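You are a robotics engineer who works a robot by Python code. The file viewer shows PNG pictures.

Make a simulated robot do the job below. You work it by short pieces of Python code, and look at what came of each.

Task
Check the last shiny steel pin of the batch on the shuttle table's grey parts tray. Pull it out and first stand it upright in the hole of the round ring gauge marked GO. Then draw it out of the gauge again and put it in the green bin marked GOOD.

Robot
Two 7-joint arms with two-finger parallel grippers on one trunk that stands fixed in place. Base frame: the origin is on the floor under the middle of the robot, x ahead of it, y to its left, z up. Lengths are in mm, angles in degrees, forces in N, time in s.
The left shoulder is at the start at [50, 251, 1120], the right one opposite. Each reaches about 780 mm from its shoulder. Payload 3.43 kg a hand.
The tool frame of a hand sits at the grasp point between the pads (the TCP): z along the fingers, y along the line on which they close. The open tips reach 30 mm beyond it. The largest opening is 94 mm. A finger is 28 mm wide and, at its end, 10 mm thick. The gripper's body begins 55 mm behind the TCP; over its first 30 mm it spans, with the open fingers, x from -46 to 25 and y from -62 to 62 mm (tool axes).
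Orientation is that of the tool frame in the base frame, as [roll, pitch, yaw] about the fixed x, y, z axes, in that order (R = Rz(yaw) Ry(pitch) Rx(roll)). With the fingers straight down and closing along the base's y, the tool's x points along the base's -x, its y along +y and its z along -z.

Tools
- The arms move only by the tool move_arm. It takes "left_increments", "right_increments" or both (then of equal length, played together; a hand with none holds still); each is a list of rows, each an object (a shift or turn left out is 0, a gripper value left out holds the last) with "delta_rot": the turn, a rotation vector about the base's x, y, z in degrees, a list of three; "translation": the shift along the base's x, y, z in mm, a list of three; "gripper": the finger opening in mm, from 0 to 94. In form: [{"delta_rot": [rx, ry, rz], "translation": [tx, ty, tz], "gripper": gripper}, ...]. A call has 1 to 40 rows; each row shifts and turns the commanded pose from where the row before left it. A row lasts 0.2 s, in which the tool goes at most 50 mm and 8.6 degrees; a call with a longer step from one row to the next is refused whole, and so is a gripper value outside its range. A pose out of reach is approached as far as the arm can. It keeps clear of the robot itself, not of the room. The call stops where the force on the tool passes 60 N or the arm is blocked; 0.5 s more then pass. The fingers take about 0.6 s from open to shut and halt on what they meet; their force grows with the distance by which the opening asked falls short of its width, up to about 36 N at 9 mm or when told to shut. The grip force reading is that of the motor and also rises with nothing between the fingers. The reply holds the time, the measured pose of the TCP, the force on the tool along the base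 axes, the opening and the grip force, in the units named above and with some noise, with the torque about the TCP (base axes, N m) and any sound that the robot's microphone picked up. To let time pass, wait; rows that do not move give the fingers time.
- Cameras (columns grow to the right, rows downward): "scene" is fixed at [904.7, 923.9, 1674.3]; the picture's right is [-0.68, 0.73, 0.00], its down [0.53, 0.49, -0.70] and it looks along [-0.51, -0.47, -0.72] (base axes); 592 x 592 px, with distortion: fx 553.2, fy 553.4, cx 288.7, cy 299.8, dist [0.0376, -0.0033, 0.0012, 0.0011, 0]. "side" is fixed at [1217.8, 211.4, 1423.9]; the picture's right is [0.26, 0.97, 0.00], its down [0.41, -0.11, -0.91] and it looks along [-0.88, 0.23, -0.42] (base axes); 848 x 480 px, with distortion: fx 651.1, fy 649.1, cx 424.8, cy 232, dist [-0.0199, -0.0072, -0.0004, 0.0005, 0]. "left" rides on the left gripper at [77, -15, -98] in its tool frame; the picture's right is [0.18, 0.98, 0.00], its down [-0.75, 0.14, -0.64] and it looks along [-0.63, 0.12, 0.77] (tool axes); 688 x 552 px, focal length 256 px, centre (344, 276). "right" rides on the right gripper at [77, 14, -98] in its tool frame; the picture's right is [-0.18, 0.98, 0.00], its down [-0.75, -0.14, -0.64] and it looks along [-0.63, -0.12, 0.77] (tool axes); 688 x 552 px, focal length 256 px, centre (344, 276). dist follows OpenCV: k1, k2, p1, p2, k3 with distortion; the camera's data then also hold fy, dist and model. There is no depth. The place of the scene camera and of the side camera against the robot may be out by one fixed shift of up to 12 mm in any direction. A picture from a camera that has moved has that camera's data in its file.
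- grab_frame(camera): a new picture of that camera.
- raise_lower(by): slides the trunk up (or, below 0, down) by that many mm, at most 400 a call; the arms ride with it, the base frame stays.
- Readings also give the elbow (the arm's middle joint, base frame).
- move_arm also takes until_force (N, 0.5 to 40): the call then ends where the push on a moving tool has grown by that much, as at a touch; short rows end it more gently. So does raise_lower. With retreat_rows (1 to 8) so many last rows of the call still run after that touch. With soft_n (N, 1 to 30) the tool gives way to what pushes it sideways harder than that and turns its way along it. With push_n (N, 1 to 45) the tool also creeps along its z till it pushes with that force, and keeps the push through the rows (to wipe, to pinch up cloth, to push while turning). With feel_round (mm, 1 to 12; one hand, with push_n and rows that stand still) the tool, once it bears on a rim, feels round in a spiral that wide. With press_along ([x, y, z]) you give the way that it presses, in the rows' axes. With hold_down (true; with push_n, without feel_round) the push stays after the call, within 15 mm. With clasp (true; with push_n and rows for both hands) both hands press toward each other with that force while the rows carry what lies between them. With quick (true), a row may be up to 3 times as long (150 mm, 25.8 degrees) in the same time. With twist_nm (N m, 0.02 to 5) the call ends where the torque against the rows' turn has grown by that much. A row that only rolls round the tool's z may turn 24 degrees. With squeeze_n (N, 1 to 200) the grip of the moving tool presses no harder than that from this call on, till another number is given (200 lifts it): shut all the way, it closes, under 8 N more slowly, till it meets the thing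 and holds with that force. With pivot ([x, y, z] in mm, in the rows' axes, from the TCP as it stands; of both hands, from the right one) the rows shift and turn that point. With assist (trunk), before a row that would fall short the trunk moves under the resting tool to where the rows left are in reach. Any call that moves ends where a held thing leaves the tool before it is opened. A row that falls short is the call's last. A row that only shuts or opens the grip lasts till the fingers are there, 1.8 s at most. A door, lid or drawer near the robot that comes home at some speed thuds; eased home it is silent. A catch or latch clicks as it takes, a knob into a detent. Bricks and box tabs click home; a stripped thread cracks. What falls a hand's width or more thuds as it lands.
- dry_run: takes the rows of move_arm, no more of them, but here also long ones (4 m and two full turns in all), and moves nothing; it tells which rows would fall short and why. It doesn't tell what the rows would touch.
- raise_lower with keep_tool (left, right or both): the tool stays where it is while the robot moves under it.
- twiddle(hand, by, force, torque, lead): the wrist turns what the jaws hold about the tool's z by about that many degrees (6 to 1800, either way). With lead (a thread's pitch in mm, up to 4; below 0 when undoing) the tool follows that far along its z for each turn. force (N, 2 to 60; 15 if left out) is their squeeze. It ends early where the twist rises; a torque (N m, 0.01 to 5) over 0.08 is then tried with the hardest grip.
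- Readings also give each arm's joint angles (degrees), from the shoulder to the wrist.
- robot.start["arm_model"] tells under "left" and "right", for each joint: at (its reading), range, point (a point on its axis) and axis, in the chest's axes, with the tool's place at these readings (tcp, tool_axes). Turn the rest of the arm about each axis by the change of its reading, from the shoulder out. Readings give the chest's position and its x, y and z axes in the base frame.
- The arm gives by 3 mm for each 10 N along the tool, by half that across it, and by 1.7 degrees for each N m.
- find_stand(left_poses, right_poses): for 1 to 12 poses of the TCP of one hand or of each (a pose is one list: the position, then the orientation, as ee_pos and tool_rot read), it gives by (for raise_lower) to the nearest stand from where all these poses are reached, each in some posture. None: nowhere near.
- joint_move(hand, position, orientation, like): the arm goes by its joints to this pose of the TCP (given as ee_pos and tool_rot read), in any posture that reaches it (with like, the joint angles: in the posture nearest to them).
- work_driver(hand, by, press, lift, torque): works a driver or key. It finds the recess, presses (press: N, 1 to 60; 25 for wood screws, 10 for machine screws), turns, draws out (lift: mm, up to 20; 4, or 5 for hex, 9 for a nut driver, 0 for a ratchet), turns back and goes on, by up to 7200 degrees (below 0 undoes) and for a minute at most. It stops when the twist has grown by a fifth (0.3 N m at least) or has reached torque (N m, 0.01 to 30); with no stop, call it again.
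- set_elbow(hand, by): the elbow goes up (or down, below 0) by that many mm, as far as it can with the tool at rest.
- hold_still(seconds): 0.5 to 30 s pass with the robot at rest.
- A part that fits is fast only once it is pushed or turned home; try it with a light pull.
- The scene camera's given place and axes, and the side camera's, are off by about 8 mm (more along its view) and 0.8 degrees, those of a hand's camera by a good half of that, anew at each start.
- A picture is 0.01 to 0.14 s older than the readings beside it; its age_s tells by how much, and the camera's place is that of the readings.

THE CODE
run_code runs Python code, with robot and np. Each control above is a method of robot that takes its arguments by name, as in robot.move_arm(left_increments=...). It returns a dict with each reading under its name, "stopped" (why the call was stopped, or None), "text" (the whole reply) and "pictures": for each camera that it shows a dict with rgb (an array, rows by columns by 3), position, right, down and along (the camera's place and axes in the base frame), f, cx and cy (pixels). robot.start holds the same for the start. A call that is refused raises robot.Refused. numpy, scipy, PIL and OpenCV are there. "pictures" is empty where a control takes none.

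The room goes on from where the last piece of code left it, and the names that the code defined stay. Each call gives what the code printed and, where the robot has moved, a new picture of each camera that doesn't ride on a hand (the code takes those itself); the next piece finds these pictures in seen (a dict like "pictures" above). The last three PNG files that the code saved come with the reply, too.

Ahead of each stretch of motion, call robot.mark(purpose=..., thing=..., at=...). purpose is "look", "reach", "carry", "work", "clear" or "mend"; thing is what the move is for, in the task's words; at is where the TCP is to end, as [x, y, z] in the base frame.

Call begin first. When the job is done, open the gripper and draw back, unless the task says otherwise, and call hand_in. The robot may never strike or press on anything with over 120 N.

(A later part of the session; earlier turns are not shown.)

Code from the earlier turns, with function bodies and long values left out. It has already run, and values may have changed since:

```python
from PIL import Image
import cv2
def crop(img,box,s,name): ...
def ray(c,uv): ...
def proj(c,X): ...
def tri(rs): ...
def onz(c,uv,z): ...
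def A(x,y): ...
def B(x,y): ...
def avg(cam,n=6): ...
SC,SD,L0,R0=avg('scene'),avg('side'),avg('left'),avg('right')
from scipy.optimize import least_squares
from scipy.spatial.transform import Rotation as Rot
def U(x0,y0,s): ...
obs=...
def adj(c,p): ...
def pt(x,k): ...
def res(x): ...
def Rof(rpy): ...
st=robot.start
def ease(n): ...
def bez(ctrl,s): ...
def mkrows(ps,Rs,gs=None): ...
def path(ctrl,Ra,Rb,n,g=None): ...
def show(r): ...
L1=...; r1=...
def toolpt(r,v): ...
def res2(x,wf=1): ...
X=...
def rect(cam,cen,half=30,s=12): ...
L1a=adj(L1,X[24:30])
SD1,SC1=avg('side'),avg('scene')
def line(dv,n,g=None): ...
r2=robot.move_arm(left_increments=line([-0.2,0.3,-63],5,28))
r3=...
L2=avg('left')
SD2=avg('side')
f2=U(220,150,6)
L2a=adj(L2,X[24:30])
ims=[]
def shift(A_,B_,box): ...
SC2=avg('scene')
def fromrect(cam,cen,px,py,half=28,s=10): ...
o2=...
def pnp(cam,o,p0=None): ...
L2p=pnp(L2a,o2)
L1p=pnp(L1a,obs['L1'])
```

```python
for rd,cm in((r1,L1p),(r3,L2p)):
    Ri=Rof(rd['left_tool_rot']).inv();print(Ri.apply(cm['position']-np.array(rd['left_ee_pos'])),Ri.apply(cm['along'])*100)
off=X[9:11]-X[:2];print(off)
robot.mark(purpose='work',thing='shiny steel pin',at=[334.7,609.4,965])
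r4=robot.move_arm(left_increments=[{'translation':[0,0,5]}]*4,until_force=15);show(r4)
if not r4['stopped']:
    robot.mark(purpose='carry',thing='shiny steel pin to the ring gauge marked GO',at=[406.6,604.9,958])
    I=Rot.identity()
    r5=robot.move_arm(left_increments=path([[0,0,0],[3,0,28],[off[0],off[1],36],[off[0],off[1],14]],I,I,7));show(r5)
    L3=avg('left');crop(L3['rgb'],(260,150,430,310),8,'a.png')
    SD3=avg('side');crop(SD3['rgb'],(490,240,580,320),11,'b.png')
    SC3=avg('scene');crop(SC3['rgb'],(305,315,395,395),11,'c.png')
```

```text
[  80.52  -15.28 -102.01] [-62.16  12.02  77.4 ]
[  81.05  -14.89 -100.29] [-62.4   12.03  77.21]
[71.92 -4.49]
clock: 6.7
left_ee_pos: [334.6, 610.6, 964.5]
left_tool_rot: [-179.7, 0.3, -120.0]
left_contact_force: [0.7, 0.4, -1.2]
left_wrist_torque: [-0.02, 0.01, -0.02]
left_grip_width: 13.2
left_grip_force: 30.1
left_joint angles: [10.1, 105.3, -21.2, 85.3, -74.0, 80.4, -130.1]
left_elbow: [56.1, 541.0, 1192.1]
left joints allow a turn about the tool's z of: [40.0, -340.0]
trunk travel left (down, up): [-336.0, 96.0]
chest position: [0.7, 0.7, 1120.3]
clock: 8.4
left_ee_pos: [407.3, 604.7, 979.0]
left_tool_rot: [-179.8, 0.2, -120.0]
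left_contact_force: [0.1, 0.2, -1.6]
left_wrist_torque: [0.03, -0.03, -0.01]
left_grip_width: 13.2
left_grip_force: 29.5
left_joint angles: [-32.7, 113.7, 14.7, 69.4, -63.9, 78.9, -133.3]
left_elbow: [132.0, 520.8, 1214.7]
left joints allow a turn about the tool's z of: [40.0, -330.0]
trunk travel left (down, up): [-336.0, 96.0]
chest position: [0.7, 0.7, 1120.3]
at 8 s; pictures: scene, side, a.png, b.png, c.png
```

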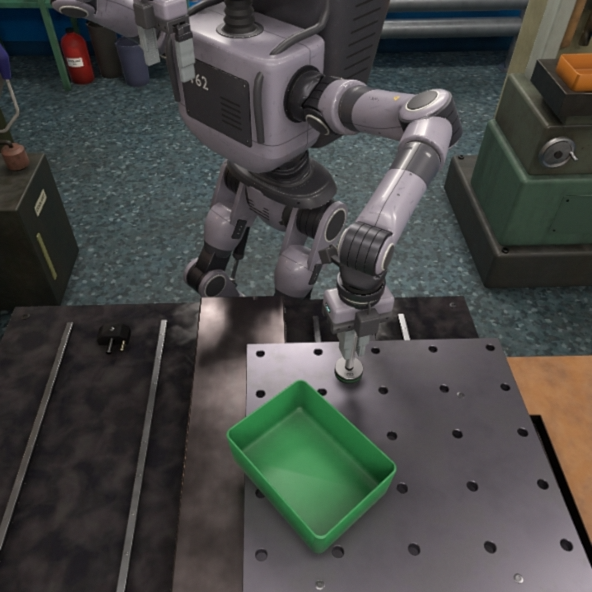

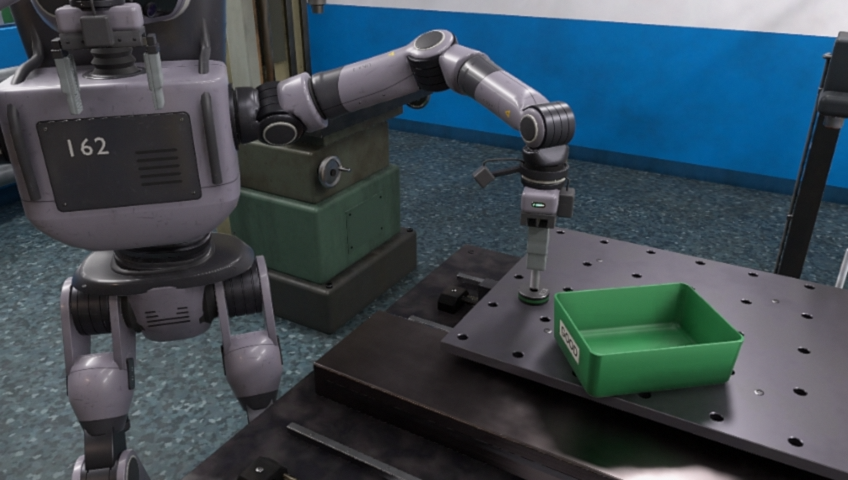

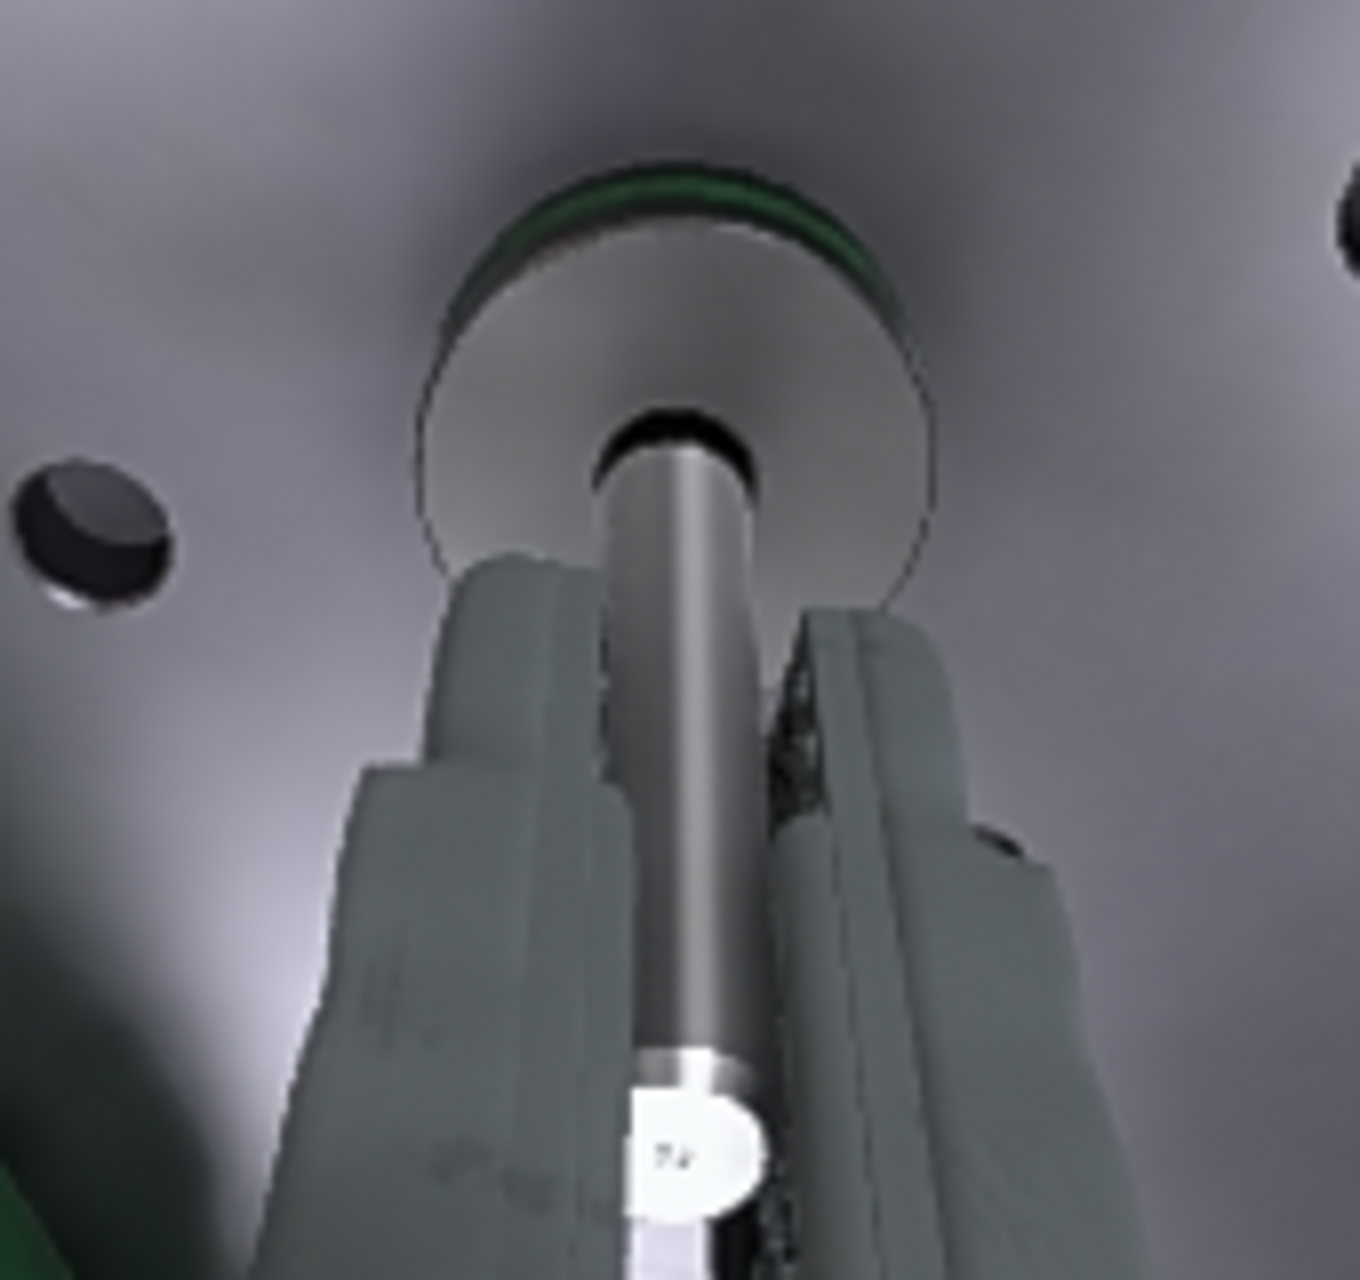

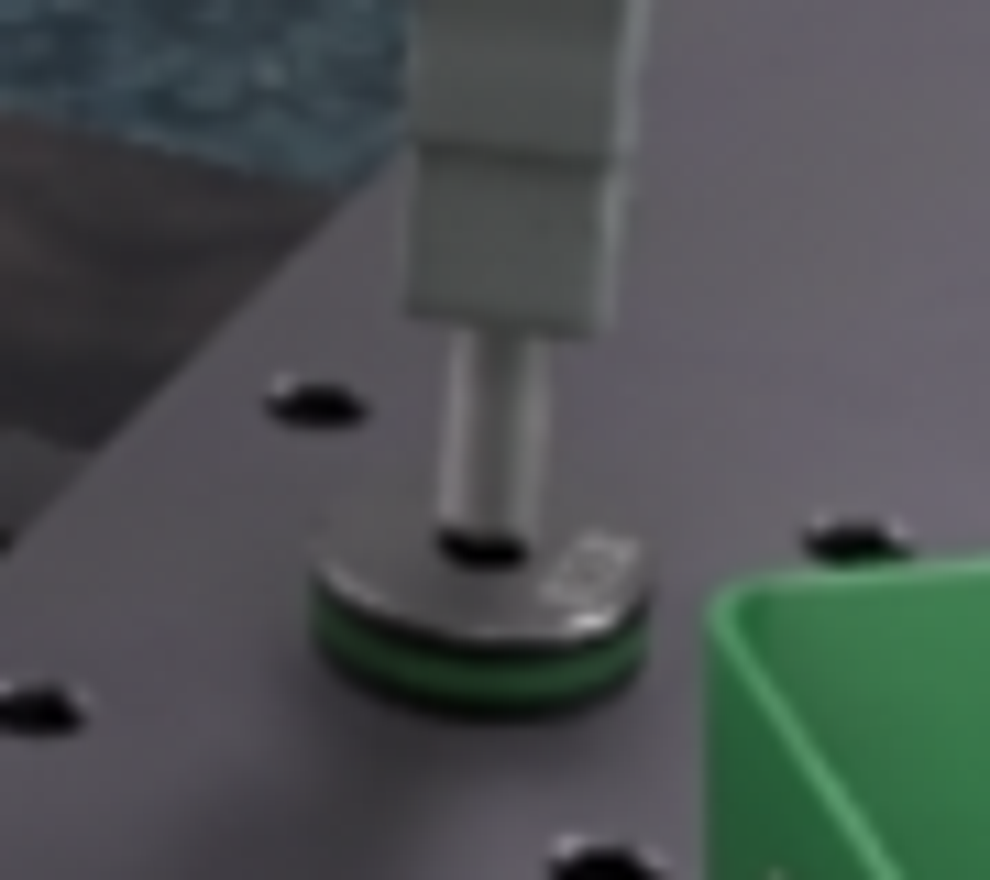

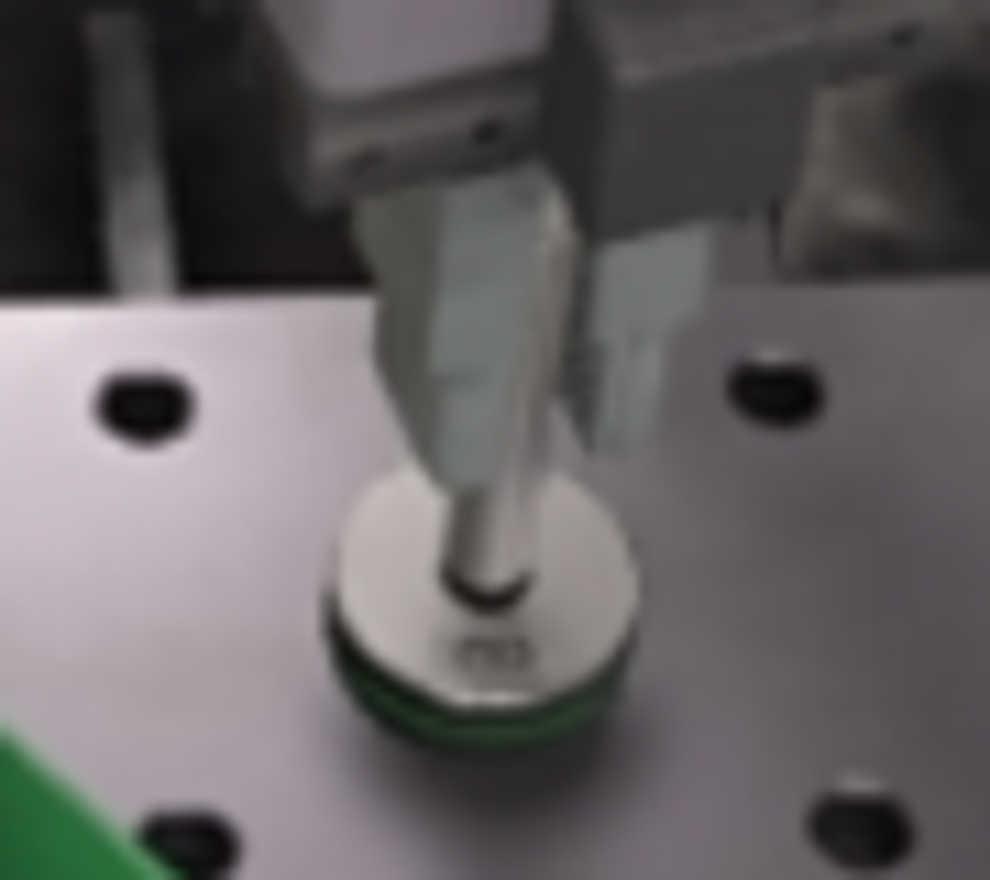

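```python
robot.mark(purpose='carry',thing='shiny steel pin into the hole of the ring gauge marked GO',at=[407,604.6,957.5])
rows=[{'translation':[-0.25,-0.1,-2.5]}]+[{'translation':[0,0,-2.5]}]*7+[{'translation':[0,0,-1.25]}]*4
r6=robot.move_arm(left_increments=rows,until_force=4);show(r6)
def look():
    Lx=avg('left',3);crop(Lx['rgb'],(260,150,430,310),6,'a.png')
    S=avg('side',3);crop(S['rgb'],(490,230,580,320),9,'b.png')
    C=avg('scene',3);crop(C['rgb'],(305,315,395,395),9,'c.png')
    return Lx,S,C
L4,SD4,SC4=look()
```

```text
clock: 9.8
left_ee_pos: [404.6, 605.5, 974.3]
left_tool_rot: [-179.8, 0.2, -120.0]
left_contact_force: [0.0, 0.2, 2.0]
left_wrist_torque: [0.03, -0.01, -0.02]
left_grip_width: 13.2
left_grip_force: 29.8
left_joint angles: [-32.9, 113.3, 14.4, 69.9, -64.2, 78.3, -133.1]
left_elbow: [133.2, 520.7, 1212.7]
left joints allow a turn about the tool's z of: [40.0, -330.0]
trunk travel left (down, up): [-336.0, 96.0]
chest position: [0.7, 0.5, 1120.3]
stopped in row 4 (left hand): the force on the tool changed by as much as was asked; the commanded pose now lies on the row's line, as far along as the tool got
at 10 s; pictures: scene, side, a.png, b.png, c.png
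```

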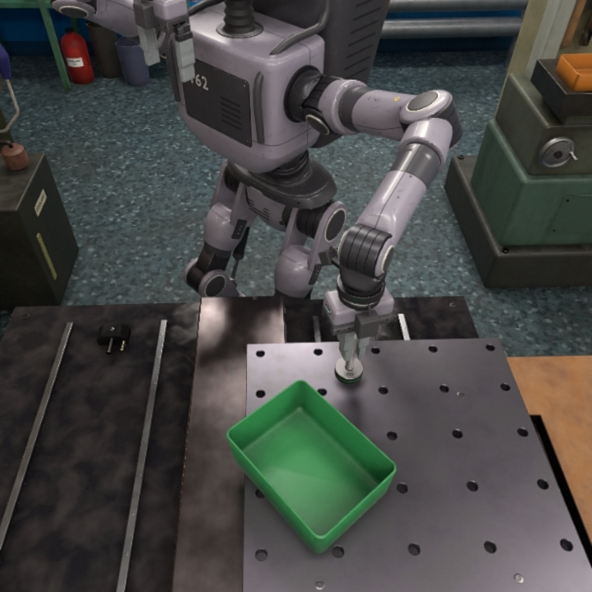

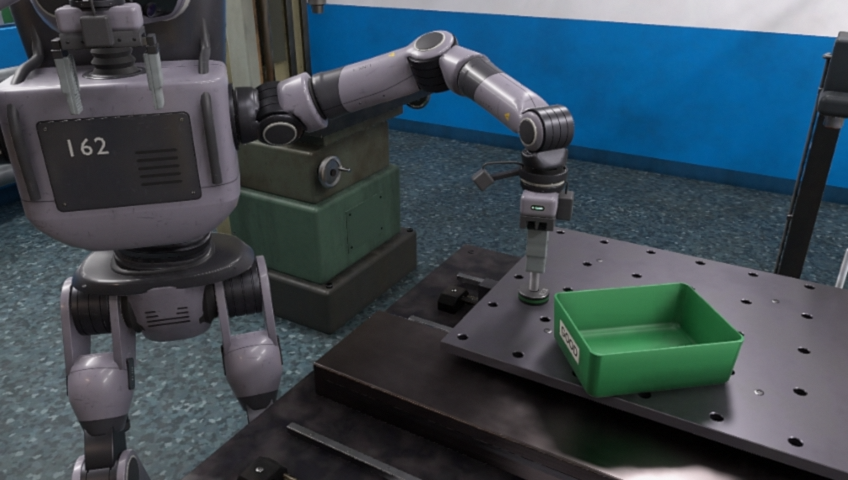

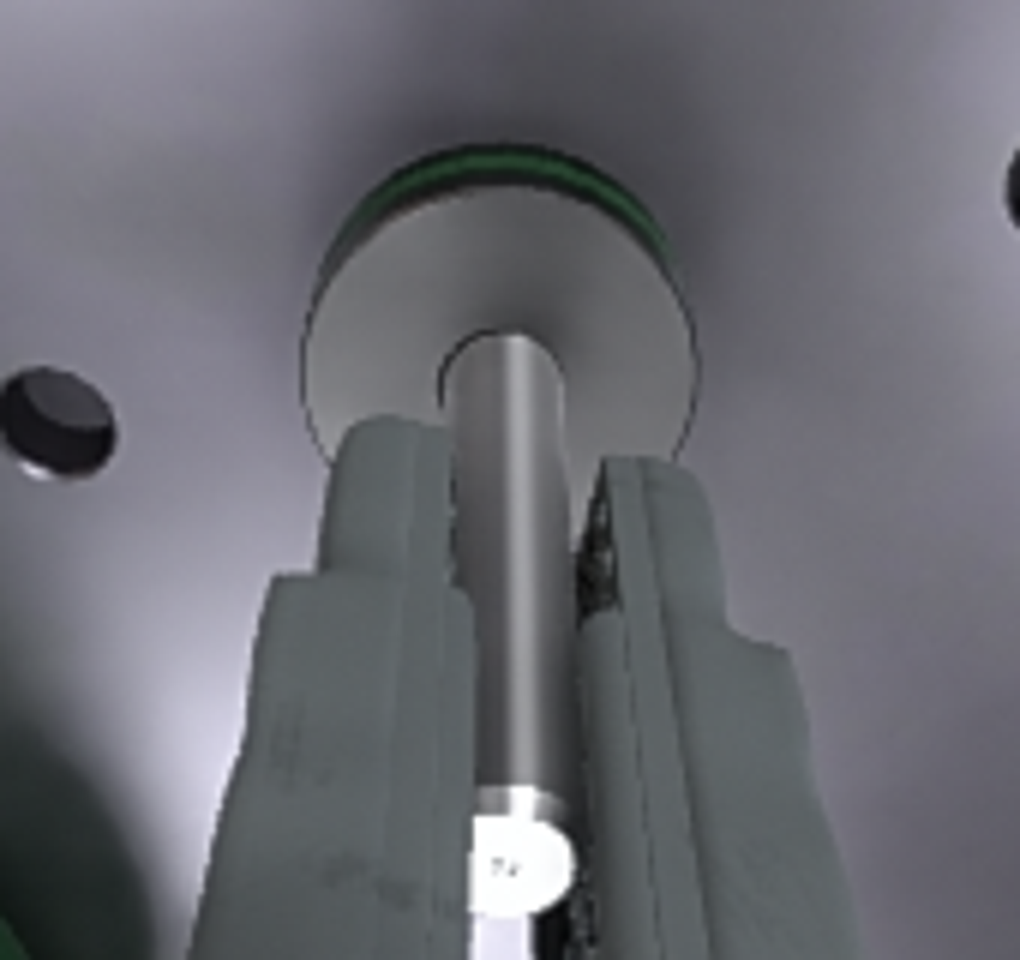

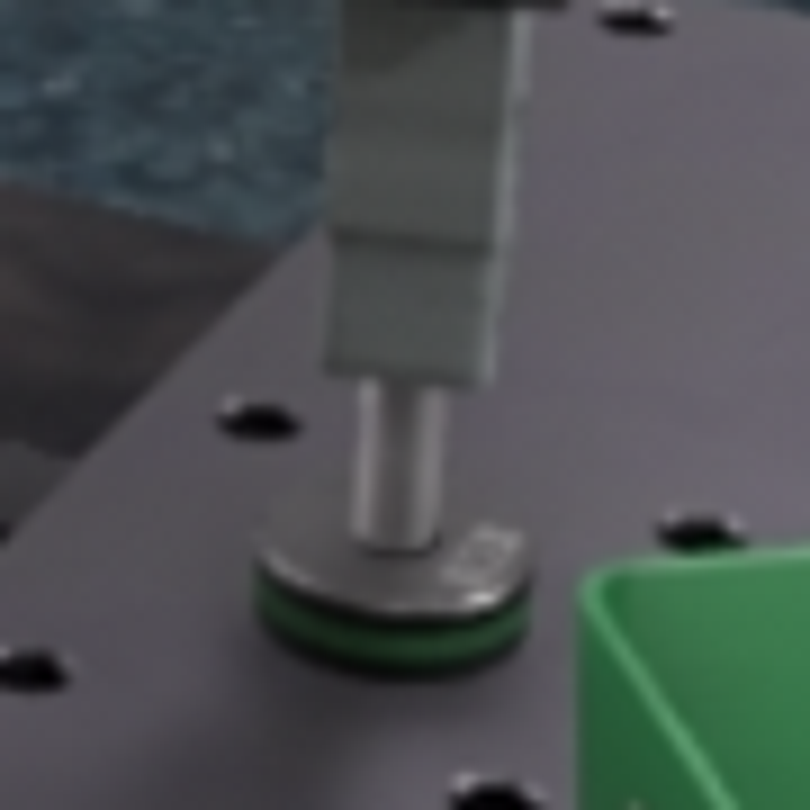

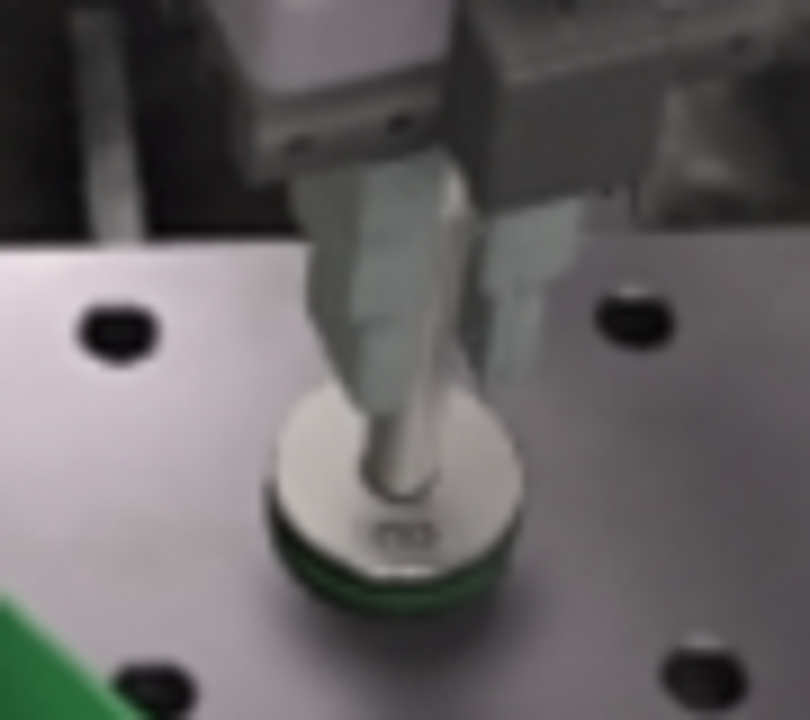

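```python
from scipy.ndimage import map_coordinates
L4=avg('left',8);SD4=avg('side',10);SC4=avg('scene',10)
def camfrom(rd):
    # hand camera pose from the reading, with the mount as found at the grasp
    Ra,Rb_=Rof(r3['left_tool_rot']),Rof(rd['left_tool_rot']);D=Rb_*Ra.inv()
    o={k:v for k,v in L2p.items()}
    o['position']=np.array(rd['left_ee_pos'])+D.apply(L2p['position']-np.array(r3['left_ee_pos']))
    for k in('right','down','along'):o[k]=D.apply(L2p[k])
    return o
def ringfit(cam,cen):
    G=np.asarray(cam['rgb'],float).mean(2);pts=[]
    for t in np.radians(np.r_[140:185:4,322:362:4]):
        rr=np.arange(20,28,.05);Pp=cen+np.outer(rr,[np.cos(t),np.sin(t),0]);uv=proj(cam,Pp)
        v=map_coordinates(G,[uv[:,1],uv[:,0]],order=3);pts.append(Pp[np.argmin(np.gradient(v))][:2])
    for t in np.radians(np.r_[185:322:4]):
        rr=np.arange(20,27,.05);Pp=cen+np.outer(rr,[np.cos(t),np.sin(t),0]);uv=proj(cam,Pp)
        v=map_coordinates(G,[uv[:,1],uv[:,0]],order=3);pts.append(Pp[np.argmin(np.gradient(v))][:2])
    pts=np.array(pts);s=least_squares(lambda p:np.linalg.norm(pts-p[:2],axis=1)-p[2],[*cen[:2],23.5],loss='soft_l1',f_scale=.15)
    return s.x,np.std(s.fun)
ims=[]
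for rd,Lx in((r5,L3),(r6,L4)):
    cm=camfrom(rd);cm['rgb']=Lx['rgb'];q,sd_=ringfit(cm,X[9:12])
    print(q,sd_,'gauge minus tcp',q[:2]-rd['left_ee_pos'][:2])
    im=rect(cm,[q[0],q[1],X[11]],14,20).copy();cv2.circle(im,(280,280),140,(255,0,0),1);cv2.circle(im,(280,280),160,(0,255,0),1);ims.append(im)
print('tray hole minus tcp',X[:2]-r3['left_ee_pos'][:2])
im=rect(L2p,X[:3],14,20).copy();cv2.circle(im,(280,280),140,(255,0,0),1);cv2.circle(im,(280,280),160,(0,255,0),1);ims.append(im)
Image.fromarray(np.hstack(ims)).save('a.png')
crop(np.clip(SD4['rgb']*1.6,0,255),(512,268,556,310),22,'b.png')
```

```text
[406.04 603.64  23.01] 0.2616544753727714 gauge minus tcp [-1.26 -1.06]
[404.56 605.24  23.07] 0.2621070766844974 gauge minus tcp [-0.04 -0.26]
tray hole minus tcp [-0.24  0.47]
at 10 s; pictures: a.png, b.png
```

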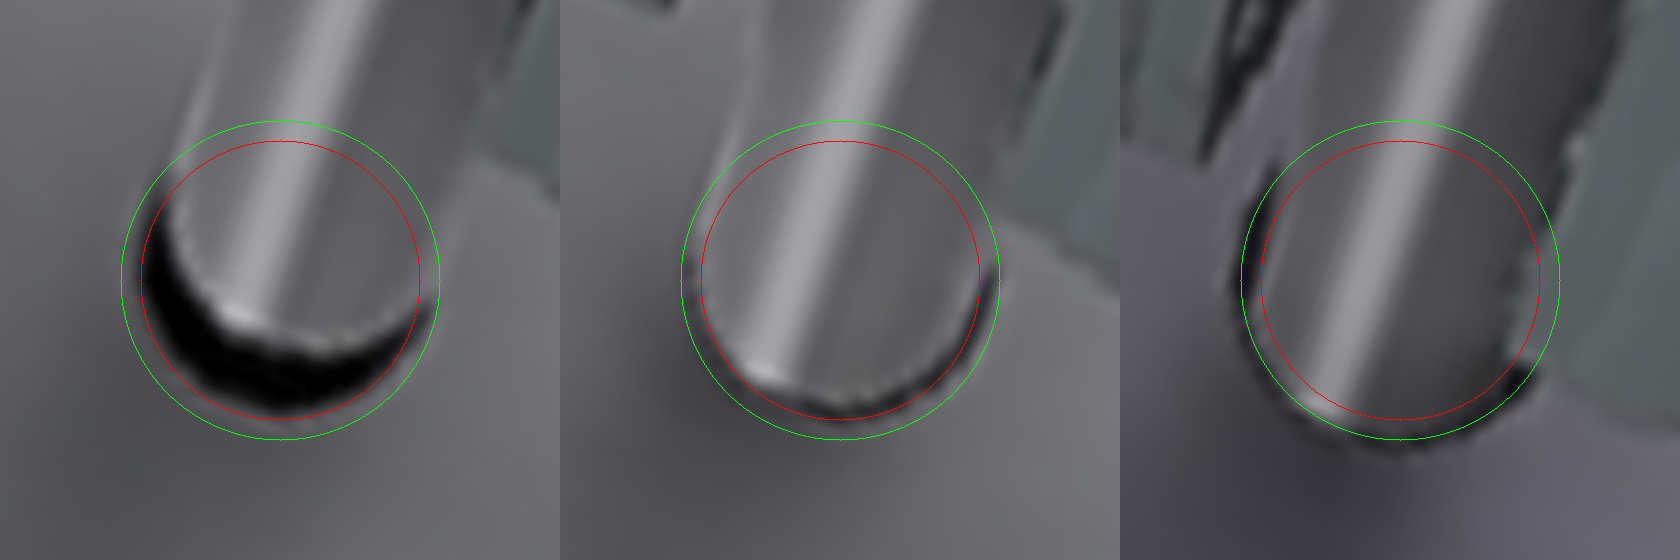

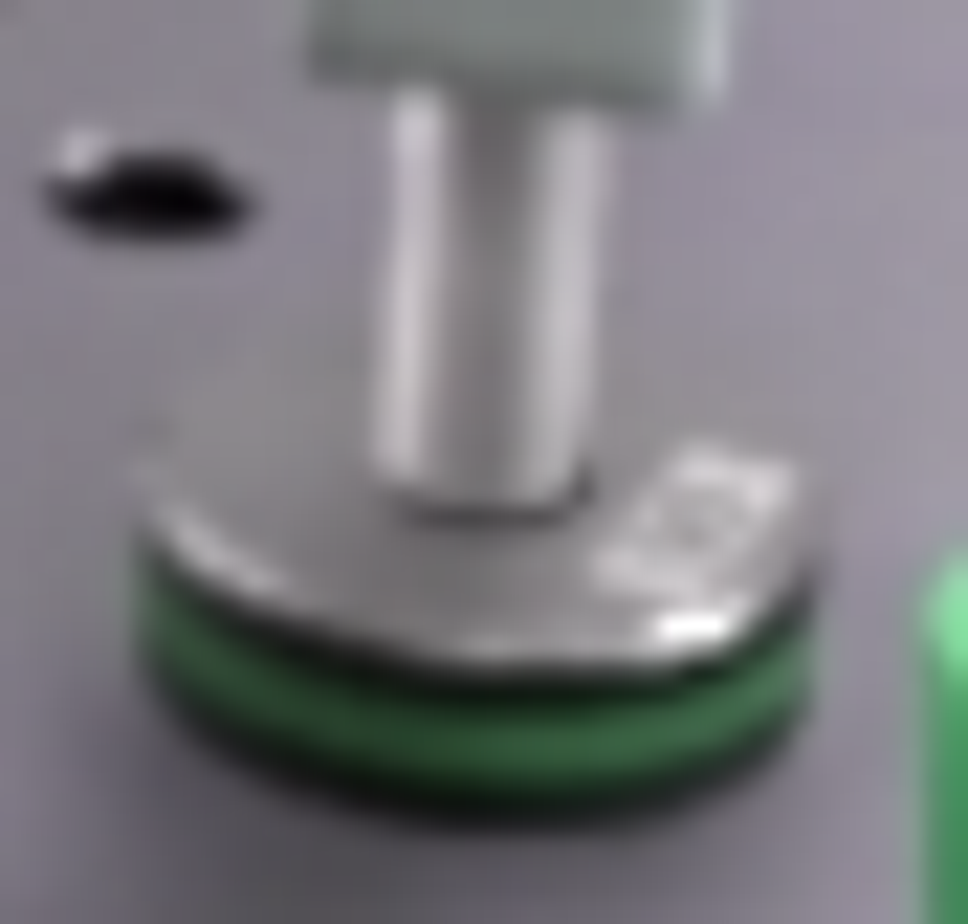

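```python
robot.mark(purpose='carry',thing='shiny steel pin into the hole of the ring gauge marked GO',at=[406.5,604.8,958.5])
rows=[{'translation':[0.6,-0.35,0]},{'translation':[0,0,-1]},{'translation':[0,0,-1.5]}]+[{'translation':[0,0,-2.5]}]*5+[{'translation':[0,0,-1.2]}]*4
r7=robot.move_arm(left_increments=rows,until_force=7);show(r7)
L5,SD5,SC5=look()
```

```text
clock: 11.3
left_ee_pos: [406.0, 604.6, 974.3]
left_tool_rot: [-179.8, 0.2, -120.0]
left_contact_force: [-0.2, -0.1, -1.2]
left_wrist_torque: [0.0, 0.01, 0.0]
left_grip_width: 13.2
left_grip_force: 30.1
left_joint angles: [-33.1, 113.4, 14.5, 69.8, -64.1, 78.1, -133.2]
left_elbow: [133.2, 520.7, 1212.7]
left joints allow a turn about the tool's z of: [40.0, -330.0]
trunk travel left (down, up): [-336.0, 96.0]
chest position: [0.6, 0.5, 1120.2]
stopped in row 5 (left hand): the force on the tool changed by as much as was asked; the commanded pose now lies on the row's line, as far along as the tool got
at 11 s; pictures: scene, side, a.png, b.png, c.png
```

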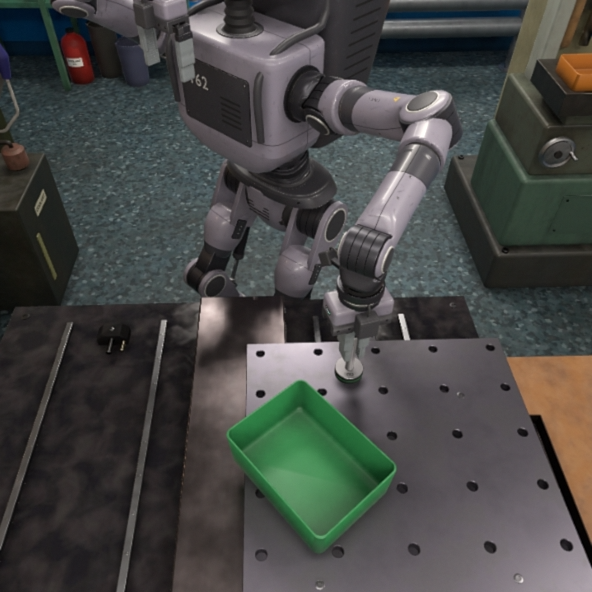

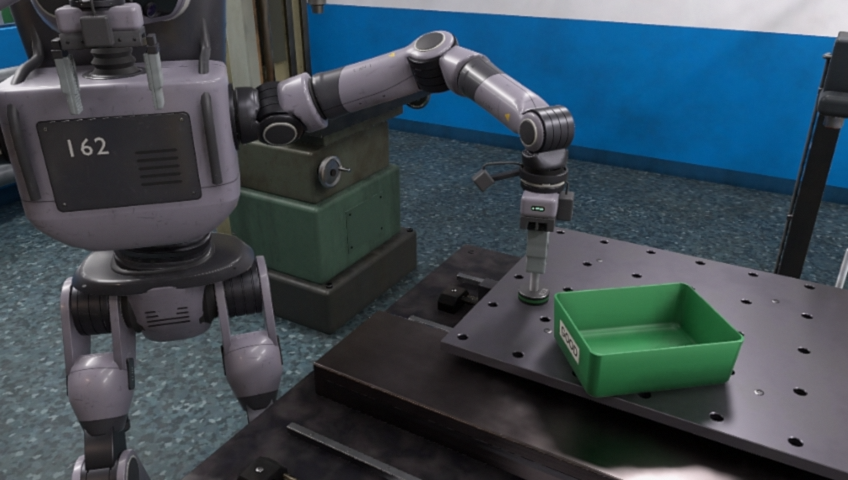

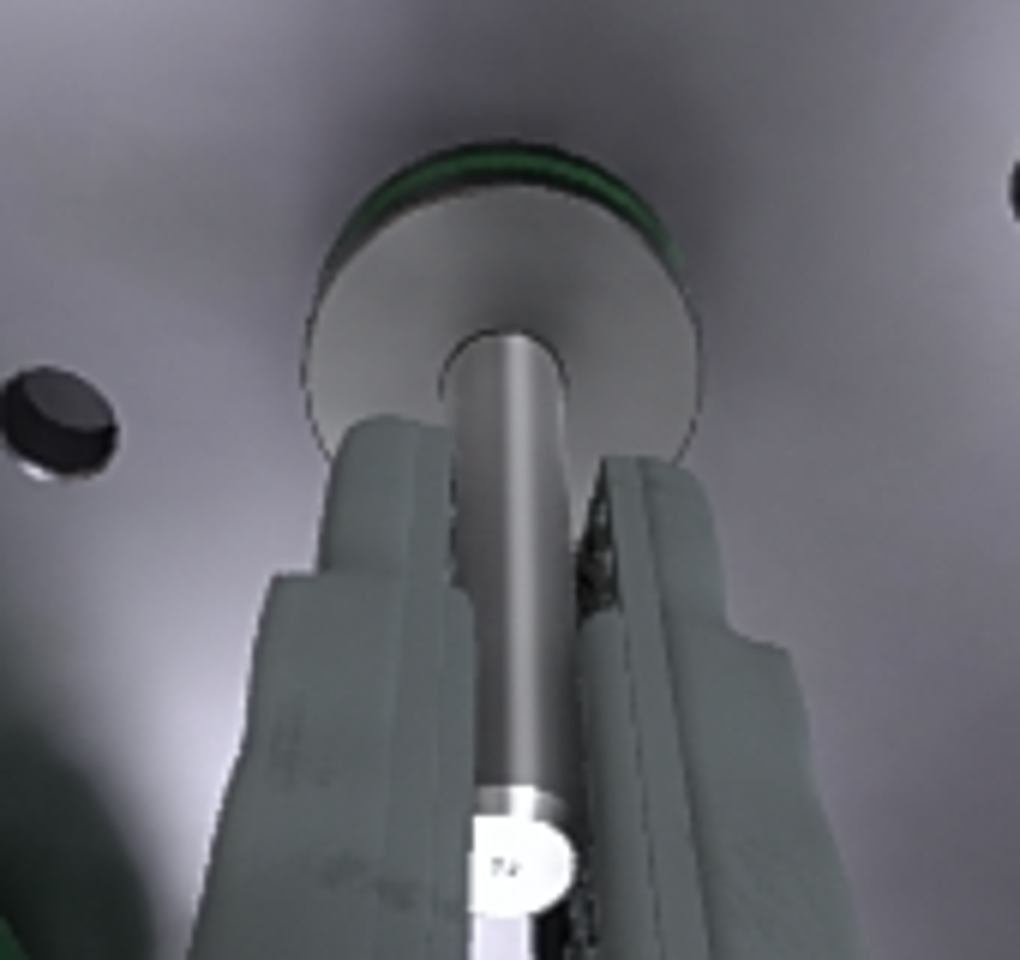

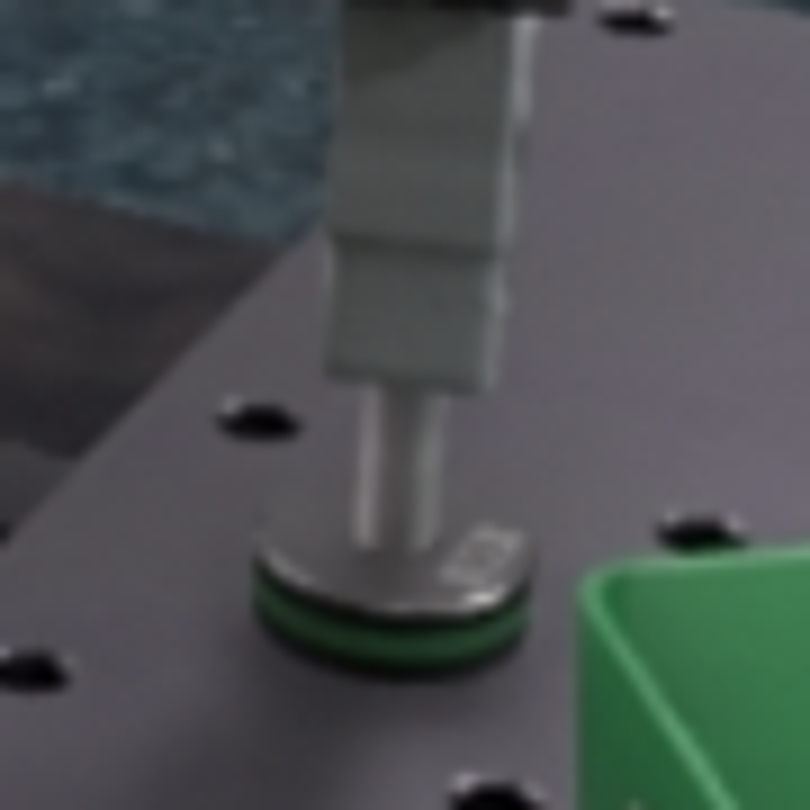

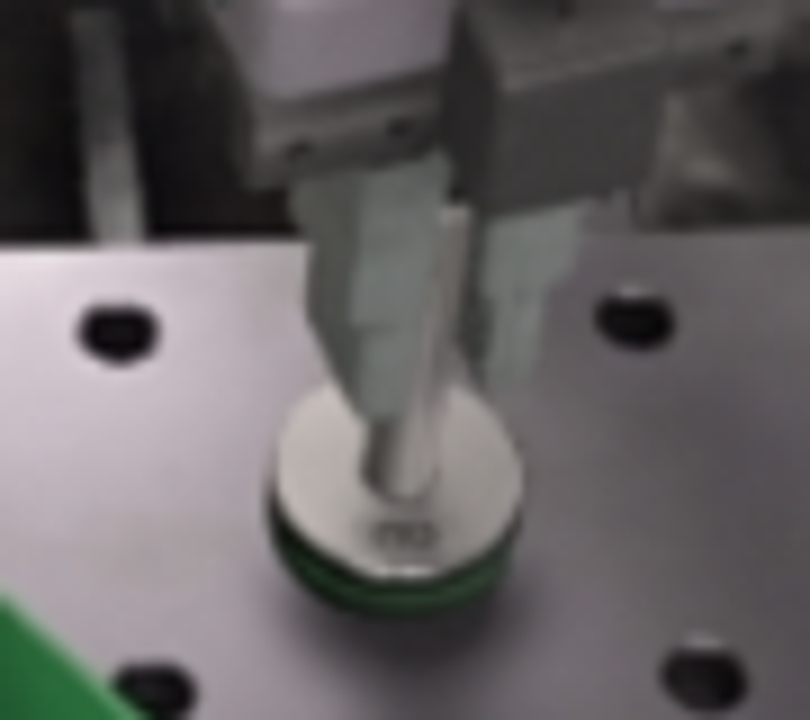

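```python
L5=avg('left',8);SD5=avg('side',10);SC5=avg('scene',10)
ims=[]
for rd,Lx in((r6,L4),(r7,L5)):
    cm=camfrom(rd);cm['rgb']=Lx['rgb'];q,sd_=ringfit(cm,X[9:12])
    print(q,sd_,'gauge minus tcp',q[:2]-rd['left_ee_pos'][:2])
    im=rect(cm,[q[0],q[1],X[11]],28,14).copy()
    for rr in (7,23):cv2.circle(im,(392,392),rr*14,(255,0,0),1)
    ims.append(im)
Image.fromarray(np.hstack(ims)).save('a.png')
def big(c,box,s,gain=1): 
    im=Image.fromarray(np.clip(c['rgb']*gain,0,255).astype(np.uint8)).crop(box);return np.array(im.resize((im.width*s,im.height*s),Image.BICUBIC))
SDa=adj(SD,X[18:24]);out=[]
for c_ in (SD1,SD4,SD5):
    im=big(c_,(514,262,554,310),14,1.6)
    n=np.array([0.436,0.9,0])
    for k in(-7,7):
        uv=(proj(SDa,np.array([X[9:12]+k*n,X[9:12]+k*n+[0,0,45]]))+.5-[514,262])*14
        cv2.line(im,tuple(uv[0].round().astype(int).tolist()),tuple(uv[1].round().astype(int).tolist()),(255,0,0),1)
    out.append(im)
Image.fromarray(np.hstack(out)).save('b.png')
print('gauge shift px',shift(SD1,SD5,(516,296,552,310)),shift(SC1,SC5,(332,373,366,388)))
```

```text
[404.56 605.24  23.07] 0.2621070766844974 gauge minus tcp [-0.04 -0.26]
[405.49 604.4   23.19] 0.26908308924560903 gauge minus tcp [-0.51 -0.2 ]
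gauge shift px (array([-0.3 , -0.14], dtype=float32), 0.9561665276091348) (array([0.49, 0.2 ], dtype=float32), 0.9112308079187442)
at 11 s; pictures: a.png, b.png
```

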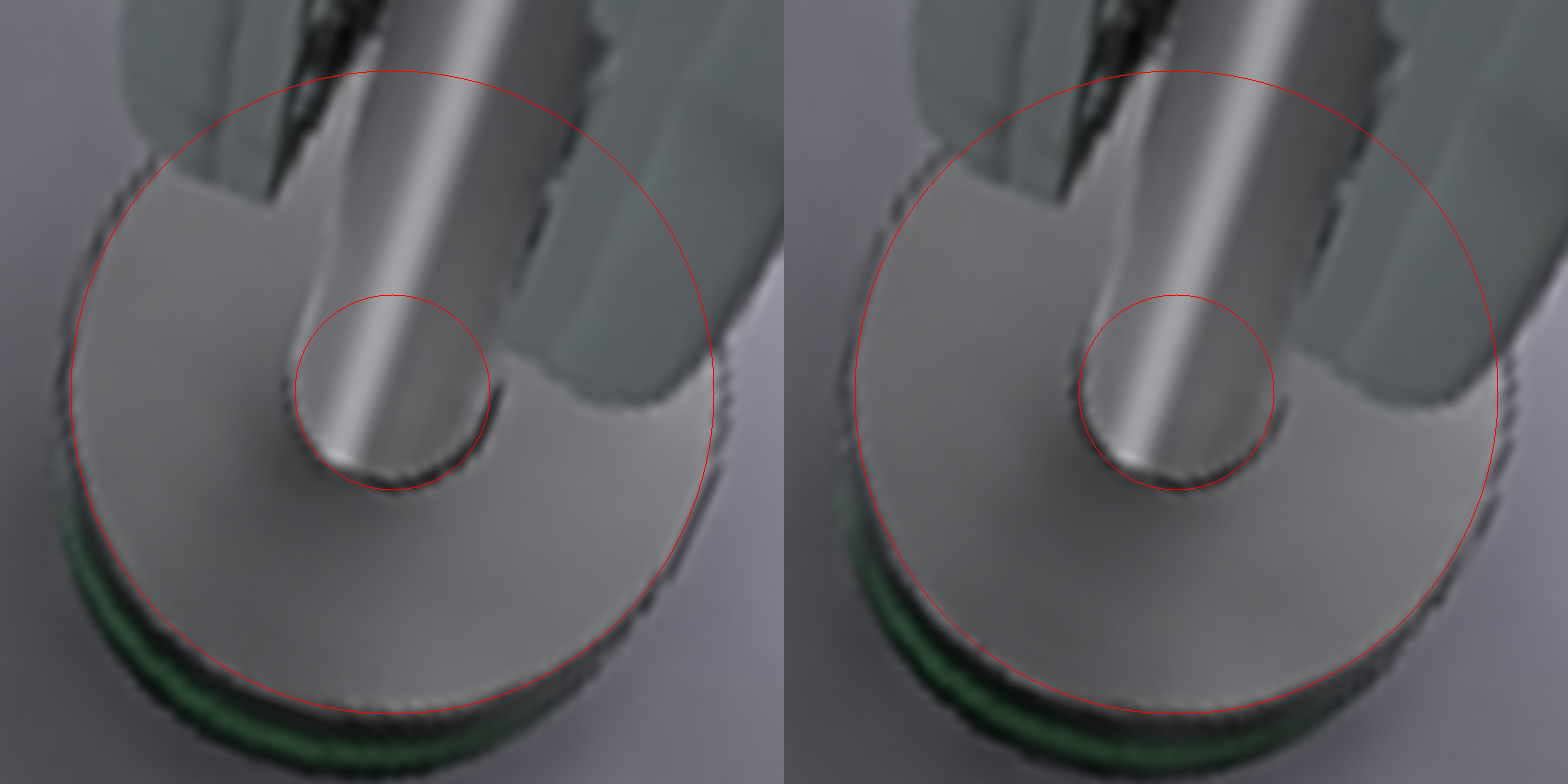

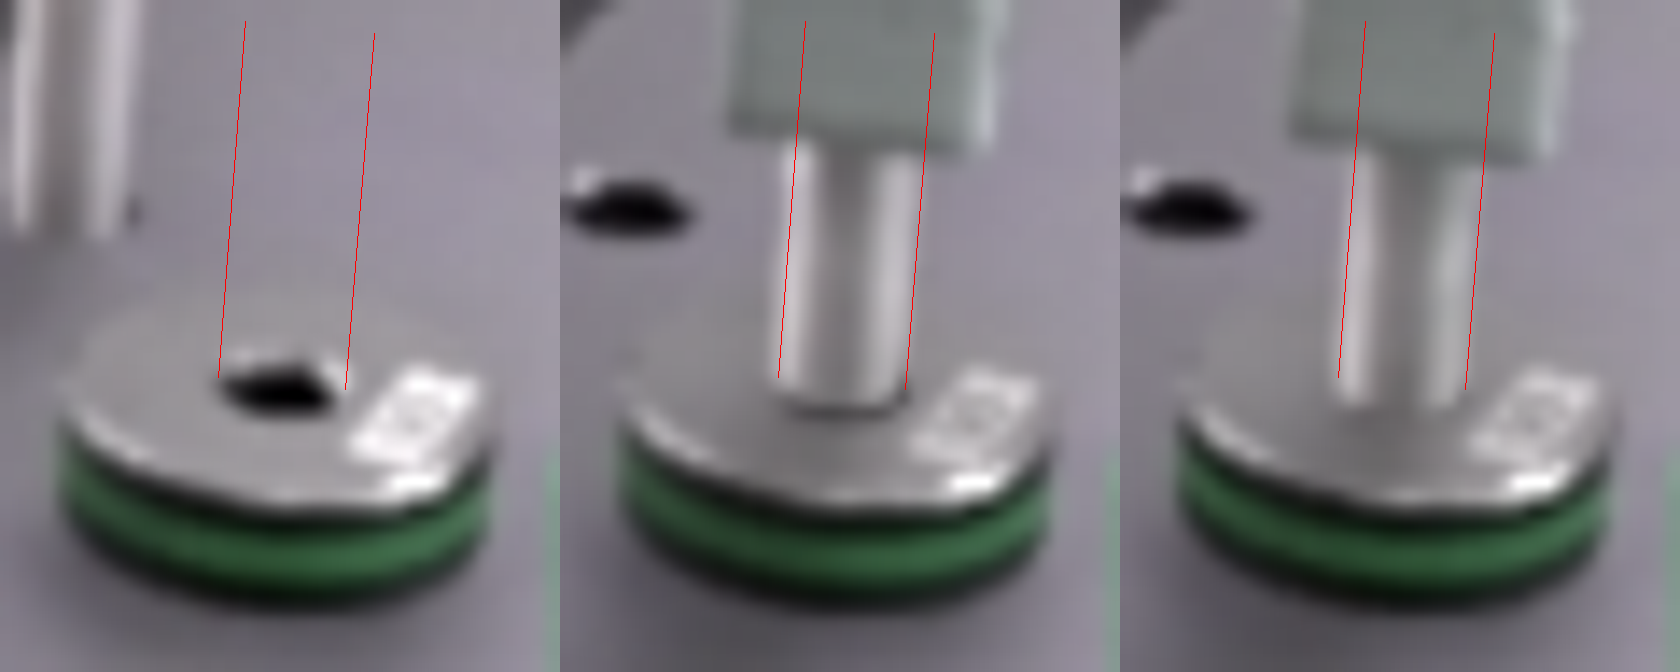

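```python
robot.mark(purpose='work',thing='shiny steel pin into the hole of the ring gauge marked GO',at=[406.3,604.6,958.5])
r8=robot.move_arm(left_increments=[{'translation':[0,0,0]}]*2,push_n=9,feel_round=2);show(r8)
L6,SD6,SC6=look()
```

```text
clock: 29.2
left_ee_pos: [405.5, 604.6, 957.4]
left_tool_rot: [-179.6, 0.4, -120.4]
left_contact_force: [1.6, -1.3, 6.1]
left_mean force: [-0.12, -0.03, 6.53]
left_wrist_torque: [-0.06, -0.07, 0.03]
left_grip_width: 13.2
left_grip_force: 29.8
left_joint angles: [-34.1, 113.1, 13.2, 70.7, -63.7, 75.3, -133.5]
left_elbow: [134.5, 522.8, 1208.9]
left joints allow a turn about the tool's z of: [40.0, -330.0]
the left tool went since the first touch: [-1.3, -1.0, 0.0]
trunk travel left (down, up): [-336.0, 96.0]
chest position: [-0.5, -0.1, 1120.8]
at 29 s; pictures: scene, side, a.png, b.png, c.png
```

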